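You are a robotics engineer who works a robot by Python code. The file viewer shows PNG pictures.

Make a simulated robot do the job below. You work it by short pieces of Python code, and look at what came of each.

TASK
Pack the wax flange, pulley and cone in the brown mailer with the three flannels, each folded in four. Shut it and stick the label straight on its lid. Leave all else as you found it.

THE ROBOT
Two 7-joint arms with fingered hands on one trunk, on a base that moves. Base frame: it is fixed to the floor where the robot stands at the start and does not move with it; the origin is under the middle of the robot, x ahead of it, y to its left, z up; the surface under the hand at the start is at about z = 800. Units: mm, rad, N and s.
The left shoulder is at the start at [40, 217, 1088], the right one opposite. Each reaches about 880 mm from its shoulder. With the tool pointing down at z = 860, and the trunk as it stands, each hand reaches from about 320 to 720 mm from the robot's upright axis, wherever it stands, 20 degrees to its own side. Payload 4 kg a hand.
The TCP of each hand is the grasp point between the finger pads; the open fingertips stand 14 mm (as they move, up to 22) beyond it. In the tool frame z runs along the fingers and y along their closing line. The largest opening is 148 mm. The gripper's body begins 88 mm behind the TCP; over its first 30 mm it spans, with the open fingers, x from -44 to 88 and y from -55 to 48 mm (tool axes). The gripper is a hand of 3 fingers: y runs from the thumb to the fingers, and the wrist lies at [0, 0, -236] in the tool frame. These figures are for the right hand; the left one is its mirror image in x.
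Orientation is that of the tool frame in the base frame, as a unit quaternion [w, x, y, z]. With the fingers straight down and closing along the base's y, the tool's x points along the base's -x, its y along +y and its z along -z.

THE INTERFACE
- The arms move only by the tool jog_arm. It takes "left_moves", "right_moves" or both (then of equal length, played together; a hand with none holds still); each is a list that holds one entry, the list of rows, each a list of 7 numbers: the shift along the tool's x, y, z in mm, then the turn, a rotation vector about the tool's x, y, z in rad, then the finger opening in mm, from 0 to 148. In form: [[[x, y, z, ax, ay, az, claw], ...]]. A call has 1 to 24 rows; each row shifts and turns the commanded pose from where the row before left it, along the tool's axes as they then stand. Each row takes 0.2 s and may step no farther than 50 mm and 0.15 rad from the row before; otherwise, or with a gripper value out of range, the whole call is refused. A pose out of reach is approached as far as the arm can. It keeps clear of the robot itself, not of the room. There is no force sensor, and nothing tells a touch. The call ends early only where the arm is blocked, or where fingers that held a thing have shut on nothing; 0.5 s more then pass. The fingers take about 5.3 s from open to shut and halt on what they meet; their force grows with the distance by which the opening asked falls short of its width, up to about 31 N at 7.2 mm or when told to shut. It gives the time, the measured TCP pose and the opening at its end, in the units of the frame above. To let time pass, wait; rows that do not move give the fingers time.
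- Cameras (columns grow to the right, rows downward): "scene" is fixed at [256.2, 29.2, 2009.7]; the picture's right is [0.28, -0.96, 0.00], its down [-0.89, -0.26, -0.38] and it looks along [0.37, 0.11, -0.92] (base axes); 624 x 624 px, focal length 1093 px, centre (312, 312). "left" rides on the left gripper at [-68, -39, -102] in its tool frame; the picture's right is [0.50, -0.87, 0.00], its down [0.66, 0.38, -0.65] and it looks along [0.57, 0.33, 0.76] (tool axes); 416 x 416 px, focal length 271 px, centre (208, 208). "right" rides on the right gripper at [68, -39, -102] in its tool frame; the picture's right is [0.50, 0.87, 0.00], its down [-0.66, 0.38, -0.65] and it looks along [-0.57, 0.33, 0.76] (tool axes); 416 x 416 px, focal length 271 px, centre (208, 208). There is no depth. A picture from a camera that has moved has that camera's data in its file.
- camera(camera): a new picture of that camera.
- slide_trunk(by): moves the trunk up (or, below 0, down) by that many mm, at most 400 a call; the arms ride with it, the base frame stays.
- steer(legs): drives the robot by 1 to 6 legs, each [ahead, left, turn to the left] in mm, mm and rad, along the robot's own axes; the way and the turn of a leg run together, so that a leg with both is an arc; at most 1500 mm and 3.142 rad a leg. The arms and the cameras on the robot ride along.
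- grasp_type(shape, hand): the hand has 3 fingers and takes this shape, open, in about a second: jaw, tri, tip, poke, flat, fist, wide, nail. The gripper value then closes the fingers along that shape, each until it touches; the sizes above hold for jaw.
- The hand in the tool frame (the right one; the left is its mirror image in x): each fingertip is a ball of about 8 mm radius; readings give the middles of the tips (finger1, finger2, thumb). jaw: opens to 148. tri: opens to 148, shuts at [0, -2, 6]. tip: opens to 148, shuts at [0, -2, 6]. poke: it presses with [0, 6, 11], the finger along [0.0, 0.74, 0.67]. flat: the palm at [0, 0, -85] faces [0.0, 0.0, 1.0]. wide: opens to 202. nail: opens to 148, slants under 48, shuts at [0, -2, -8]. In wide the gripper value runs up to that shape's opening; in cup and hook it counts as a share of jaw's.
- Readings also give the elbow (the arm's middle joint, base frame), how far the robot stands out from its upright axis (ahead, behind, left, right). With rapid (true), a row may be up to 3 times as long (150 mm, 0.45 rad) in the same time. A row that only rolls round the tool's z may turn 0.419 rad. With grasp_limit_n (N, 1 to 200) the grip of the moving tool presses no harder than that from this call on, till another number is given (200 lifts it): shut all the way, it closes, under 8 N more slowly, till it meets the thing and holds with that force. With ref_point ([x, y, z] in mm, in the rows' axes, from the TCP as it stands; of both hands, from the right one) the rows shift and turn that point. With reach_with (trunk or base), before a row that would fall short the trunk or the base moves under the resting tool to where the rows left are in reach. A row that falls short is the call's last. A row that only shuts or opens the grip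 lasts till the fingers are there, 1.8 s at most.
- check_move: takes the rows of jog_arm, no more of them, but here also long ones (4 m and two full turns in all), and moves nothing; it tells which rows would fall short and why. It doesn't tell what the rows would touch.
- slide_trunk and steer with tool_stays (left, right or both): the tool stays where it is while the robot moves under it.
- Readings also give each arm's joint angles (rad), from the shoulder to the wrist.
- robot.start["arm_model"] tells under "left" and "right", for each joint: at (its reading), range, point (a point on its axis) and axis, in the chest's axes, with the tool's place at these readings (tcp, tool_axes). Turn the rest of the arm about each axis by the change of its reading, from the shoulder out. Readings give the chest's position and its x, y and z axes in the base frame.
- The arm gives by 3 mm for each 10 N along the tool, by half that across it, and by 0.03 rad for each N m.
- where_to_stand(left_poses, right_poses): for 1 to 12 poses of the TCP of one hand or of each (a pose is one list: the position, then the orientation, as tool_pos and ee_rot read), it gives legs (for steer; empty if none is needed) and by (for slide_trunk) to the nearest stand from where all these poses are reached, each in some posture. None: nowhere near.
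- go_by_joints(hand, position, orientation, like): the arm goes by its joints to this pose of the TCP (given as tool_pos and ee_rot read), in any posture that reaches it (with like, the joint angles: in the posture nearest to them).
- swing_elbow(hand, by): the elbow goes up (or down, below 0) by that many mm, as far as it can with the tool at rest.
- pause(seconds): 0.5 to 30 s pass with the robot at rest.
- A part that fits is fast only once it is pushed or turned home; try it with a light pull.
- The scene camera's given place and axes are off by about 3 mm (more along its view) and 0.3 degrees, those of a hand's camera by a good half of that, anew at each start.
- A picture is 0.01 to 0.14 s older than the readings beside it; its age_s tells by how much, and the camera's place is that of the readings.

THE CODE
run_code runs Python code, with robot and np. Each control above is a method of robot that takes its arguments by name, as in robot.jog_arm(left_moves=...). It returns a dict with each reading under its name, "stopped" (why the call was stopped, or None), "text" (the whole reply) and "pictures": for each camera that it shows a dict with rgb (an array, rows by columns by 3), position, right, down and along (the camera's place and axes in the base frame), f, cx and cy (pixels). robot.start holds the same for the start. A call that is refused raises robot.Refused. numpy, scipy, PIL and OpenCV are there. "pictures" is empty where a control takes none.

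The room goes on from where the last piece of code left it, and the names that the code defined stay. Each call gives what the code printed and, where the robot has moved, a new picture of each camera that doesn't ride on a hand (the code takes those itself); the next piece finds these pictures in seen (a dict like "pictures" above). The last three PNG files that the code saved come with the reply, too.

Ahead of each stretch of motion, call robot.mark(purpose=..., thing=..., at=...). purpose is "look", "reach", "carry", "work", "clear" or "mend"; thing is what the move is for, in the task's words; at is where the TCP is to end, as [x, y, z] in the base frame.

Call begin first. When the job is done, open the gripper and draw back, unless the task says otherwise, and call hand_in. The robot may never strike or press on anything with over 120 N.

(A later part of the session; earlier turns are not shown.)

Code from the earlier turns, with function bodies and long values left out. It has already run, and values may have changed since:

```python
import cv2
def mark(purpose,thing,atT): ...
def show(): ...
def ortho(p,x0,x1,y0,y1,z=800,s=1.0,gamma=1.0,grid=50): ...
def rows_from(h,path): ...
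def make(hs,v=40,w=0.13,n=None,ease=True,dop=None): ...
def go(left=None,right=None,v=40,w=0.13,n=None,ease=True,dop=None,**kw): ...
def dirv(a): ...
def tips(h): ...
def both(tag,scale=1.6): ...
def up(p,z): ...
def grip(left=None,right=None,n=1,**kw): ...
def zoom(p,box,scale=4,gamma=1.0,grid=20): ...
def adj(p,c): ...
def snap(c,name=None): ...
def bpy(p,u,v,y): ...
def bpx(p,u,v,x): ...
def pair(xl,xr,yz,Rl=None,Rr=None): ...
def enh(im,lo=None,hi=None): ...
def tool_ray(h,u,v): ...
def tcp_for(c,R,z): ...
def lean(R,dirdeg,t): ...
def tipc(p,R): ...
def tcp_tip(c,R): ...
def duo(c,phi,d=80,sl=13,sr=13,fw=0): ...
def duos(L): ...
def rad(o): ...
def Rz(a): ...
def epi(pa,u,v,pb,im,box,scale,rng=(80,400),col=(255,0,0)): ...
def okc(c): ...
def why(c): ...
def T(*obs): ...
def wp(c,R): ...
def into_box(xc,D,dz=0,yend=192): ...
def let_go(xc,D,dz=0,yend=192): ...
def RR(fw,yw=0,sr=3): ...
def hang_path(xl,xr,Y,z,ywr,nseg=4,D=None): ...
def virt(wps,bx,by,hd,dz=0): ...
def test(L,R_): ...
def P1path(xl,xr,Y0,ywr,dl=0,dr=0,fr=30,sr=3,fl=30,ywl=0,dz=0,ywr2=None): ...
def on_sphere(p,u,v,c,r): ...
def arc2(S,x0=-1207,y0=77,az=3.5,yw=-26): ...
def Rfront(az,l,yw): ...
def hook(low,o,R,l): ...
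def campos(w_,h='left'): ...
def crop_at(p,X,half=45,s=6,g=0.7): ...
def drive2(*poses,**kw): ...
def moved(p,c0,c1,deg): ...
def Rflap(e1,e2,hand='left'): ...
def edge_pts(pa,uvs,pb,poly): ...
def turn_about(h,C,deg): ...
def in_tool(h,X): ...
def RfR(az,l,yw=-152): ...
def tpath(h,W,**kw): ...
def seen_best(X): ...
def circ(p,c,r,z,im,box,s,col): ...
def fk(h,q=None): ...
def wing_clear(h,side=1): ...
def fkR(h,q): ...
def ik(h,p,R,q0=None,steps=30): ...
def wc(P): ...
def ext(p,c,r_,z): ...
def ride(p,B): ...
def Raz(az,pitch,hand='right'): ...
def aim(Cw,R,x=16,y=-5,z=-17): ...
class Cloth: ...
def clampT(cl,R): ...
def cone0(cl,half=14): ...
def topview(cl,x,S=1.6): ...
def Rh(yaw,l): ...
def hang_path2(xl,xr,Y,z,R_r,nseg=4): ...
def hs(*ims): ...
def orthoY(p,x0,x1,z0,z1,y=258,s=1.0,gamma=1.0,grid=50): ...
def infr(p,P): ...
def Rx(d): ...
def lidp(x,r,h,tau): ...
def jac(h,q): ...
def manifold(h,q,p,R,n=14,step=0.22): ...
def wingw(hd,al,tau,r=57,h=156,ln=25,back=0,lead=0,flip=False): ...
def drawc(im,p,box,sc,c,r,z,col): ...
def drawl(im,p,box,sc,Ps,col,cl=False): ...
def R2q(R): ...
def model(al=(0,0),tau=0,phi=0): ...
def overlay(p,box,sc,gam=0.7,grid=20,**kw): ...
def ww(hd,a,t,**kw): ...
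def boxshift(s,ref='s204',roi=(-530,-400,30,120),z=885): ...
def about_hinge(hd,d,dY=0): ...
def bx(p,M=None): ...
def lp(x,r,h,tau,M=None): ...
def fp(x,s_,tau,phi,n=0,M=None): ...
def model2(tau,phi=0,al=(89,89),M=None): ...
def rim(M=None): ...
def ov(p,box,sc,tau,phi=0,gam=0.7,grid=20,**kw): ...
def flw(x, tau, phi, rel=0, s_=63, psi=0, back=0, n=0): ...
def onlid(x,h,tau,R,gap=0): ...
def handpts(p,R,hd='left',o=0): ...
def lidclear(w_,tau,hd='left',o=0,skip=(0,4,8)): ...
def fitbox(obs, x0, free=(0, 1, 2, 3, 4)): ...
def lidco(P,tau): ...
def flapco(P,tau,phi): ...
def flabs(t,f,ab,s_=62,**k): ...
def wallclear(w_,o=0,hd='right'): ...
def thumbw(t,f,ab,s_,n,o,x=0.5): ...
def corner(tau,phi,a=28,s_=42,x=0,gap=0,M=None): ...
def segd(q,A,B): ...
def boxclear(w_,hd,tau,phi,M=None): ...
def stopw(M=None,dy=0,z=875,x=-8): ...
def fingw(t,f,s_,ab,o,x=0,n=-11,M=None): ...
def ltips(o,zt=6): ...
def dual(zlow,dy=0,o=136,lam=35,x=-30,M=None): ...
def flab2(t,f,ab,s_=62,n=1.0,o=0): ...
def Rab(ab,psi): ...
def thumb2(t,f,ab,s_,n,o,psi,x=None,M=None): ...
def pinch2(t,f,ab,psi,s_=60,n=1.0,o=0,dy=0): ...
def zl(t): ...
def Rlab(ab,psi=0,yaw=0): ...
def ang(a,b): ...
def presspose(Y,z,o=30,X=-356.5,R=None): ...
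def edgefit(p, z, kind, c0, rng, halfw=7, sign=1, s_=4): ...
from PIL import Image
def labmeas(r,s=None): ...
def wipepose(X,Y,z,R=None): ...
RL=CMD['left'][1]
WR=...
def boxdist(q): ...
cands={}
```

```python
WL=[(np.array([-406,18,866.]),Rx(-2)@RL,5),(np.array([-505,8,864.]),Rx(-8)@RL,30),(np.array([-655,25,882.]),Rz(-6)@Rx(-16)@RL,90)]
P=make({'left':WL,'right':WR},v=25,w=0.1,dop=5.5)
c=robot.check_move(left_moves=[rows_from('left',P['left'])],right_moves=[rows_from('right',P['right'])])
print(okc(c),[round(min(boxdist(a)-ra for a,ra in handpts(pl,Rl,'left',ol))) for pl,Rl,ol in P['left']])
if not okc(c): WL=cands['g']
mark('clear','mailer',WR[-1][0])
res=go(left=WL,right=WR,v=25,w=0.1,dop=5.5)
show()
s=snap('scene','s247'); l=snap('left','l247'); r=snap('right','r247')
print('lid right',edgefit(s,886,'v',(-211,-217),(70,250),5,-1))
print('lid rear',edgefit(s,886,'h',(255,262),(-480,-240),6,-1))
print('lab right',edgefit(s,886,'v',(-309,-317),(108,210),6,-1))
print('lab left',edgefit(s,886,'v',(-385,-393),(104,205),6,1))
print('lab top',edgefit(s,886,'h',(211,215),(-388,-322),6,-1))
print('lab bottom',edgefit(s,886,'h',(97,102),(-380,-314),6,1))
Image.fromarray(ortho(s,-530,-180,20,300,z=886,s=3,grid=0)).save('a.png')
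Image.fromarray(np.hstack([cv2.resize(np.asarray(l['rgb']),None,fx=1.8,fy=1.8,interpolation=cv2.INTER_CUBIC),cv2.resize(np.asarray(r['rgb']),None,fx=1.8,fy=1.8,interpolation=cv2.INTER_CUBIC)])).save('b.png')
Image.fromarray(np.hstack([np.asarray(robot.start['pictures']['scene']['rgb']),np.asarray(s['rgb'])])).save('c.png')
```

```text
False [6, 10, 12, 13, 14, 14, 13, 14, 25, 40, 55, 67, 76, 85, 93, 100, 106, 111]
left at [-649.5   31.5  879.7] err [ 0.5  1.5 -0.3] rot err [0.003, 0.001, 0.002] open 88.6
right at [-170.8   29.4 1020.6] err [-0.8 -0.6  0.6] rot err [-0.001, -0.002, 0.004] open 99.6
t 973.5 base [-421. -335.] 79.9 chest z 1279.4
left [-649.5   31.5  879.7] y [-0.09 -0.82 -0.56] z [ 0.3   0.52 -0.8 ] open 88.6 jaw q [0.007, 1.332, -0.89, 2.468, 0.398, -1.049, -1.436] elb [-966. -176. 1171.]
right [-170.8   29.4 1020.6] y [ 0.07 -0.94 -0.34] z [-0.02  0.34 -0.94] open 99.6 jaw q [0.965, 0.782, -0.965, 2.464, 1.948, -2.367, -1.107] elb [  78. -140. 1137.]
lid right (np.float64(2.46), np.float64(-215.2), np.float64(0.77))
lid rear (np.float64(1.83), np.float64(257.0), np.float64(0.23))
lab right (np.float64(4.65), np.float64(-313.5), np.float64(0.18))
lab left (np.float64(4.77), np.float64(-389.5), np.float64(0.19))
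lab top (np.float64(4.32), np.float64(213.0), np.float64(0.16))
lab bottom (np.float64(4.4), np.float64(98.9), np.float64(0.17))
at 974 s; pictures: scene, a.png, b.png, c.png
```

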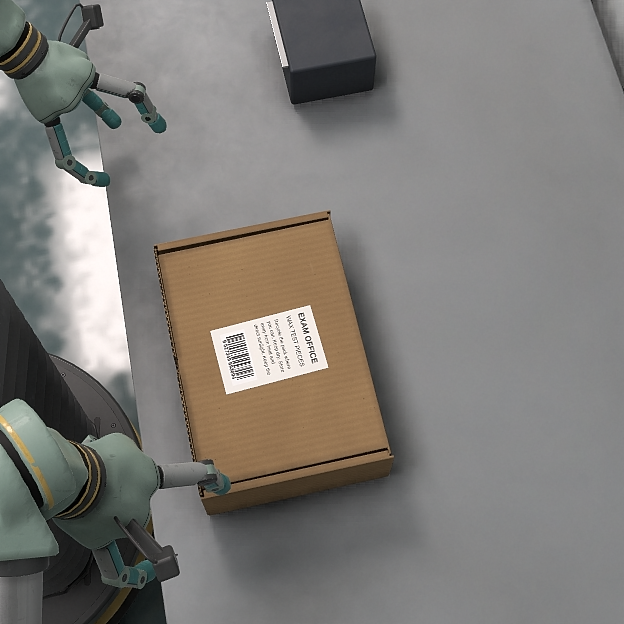

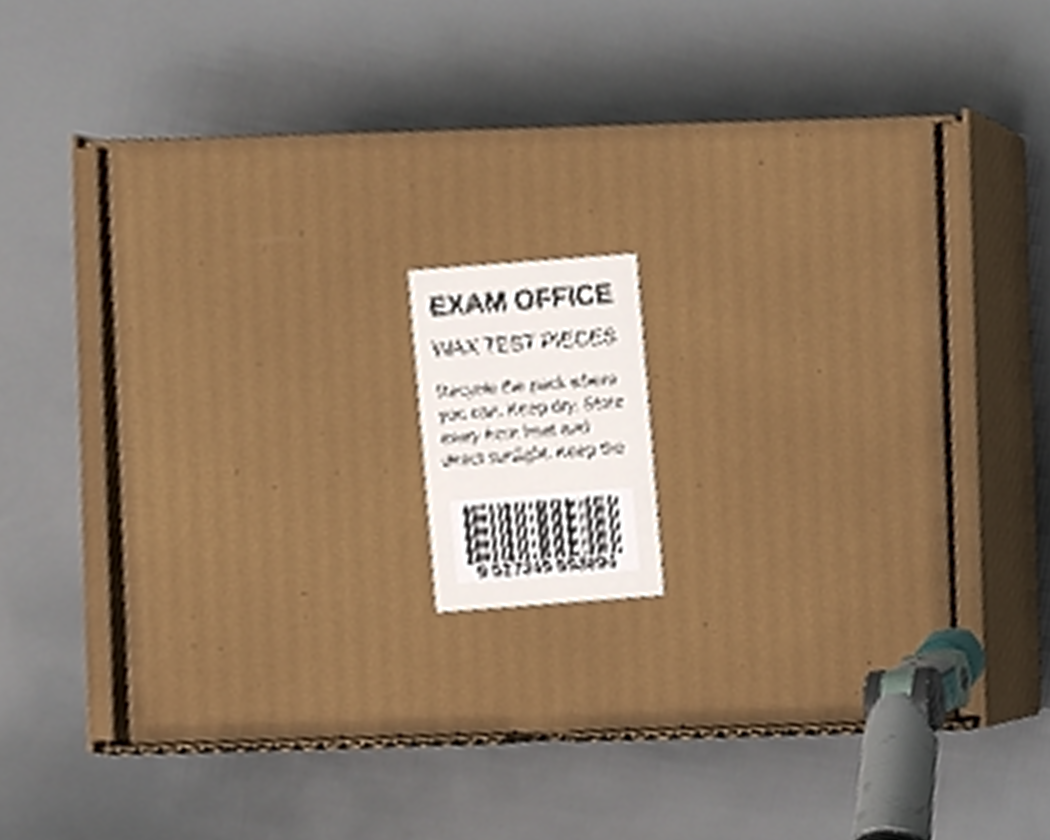

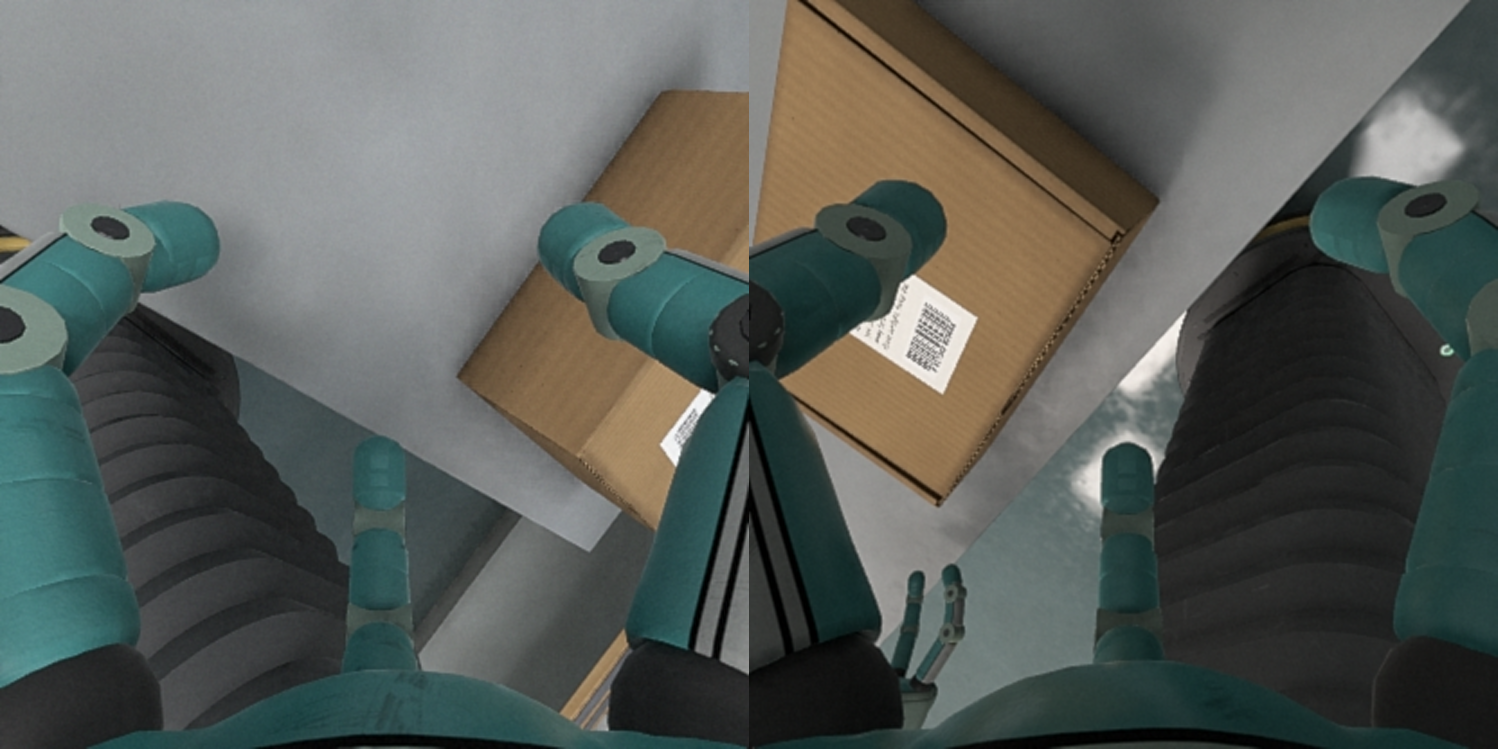

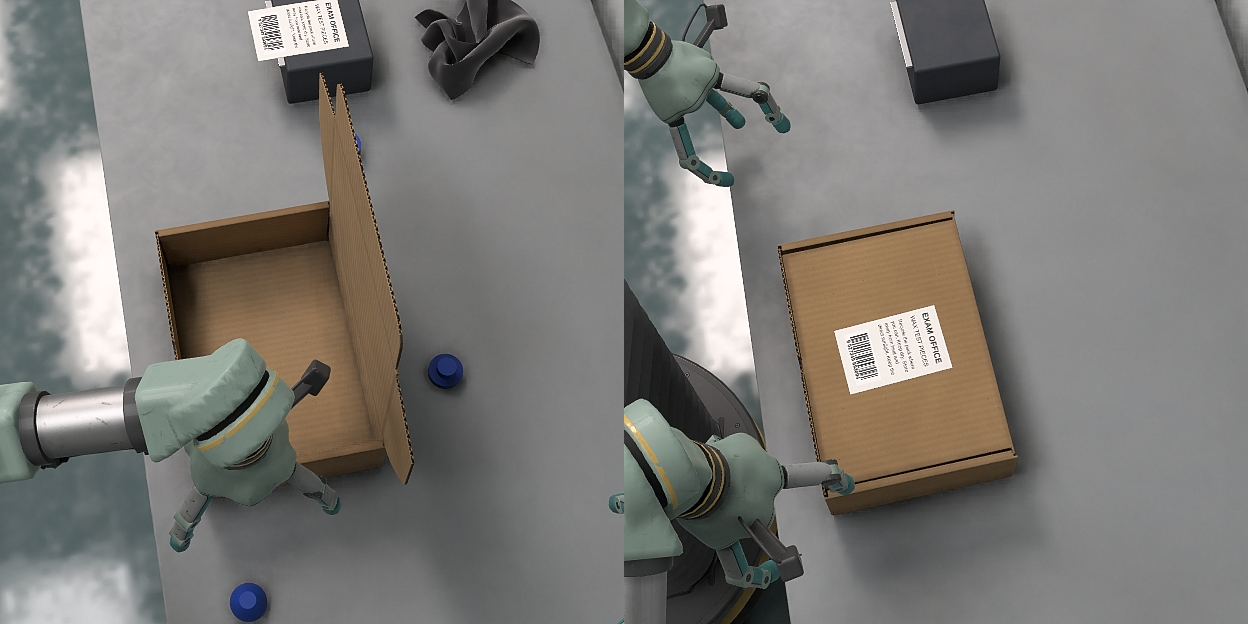

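Request:
hand_in()

```text
Handed in.
```

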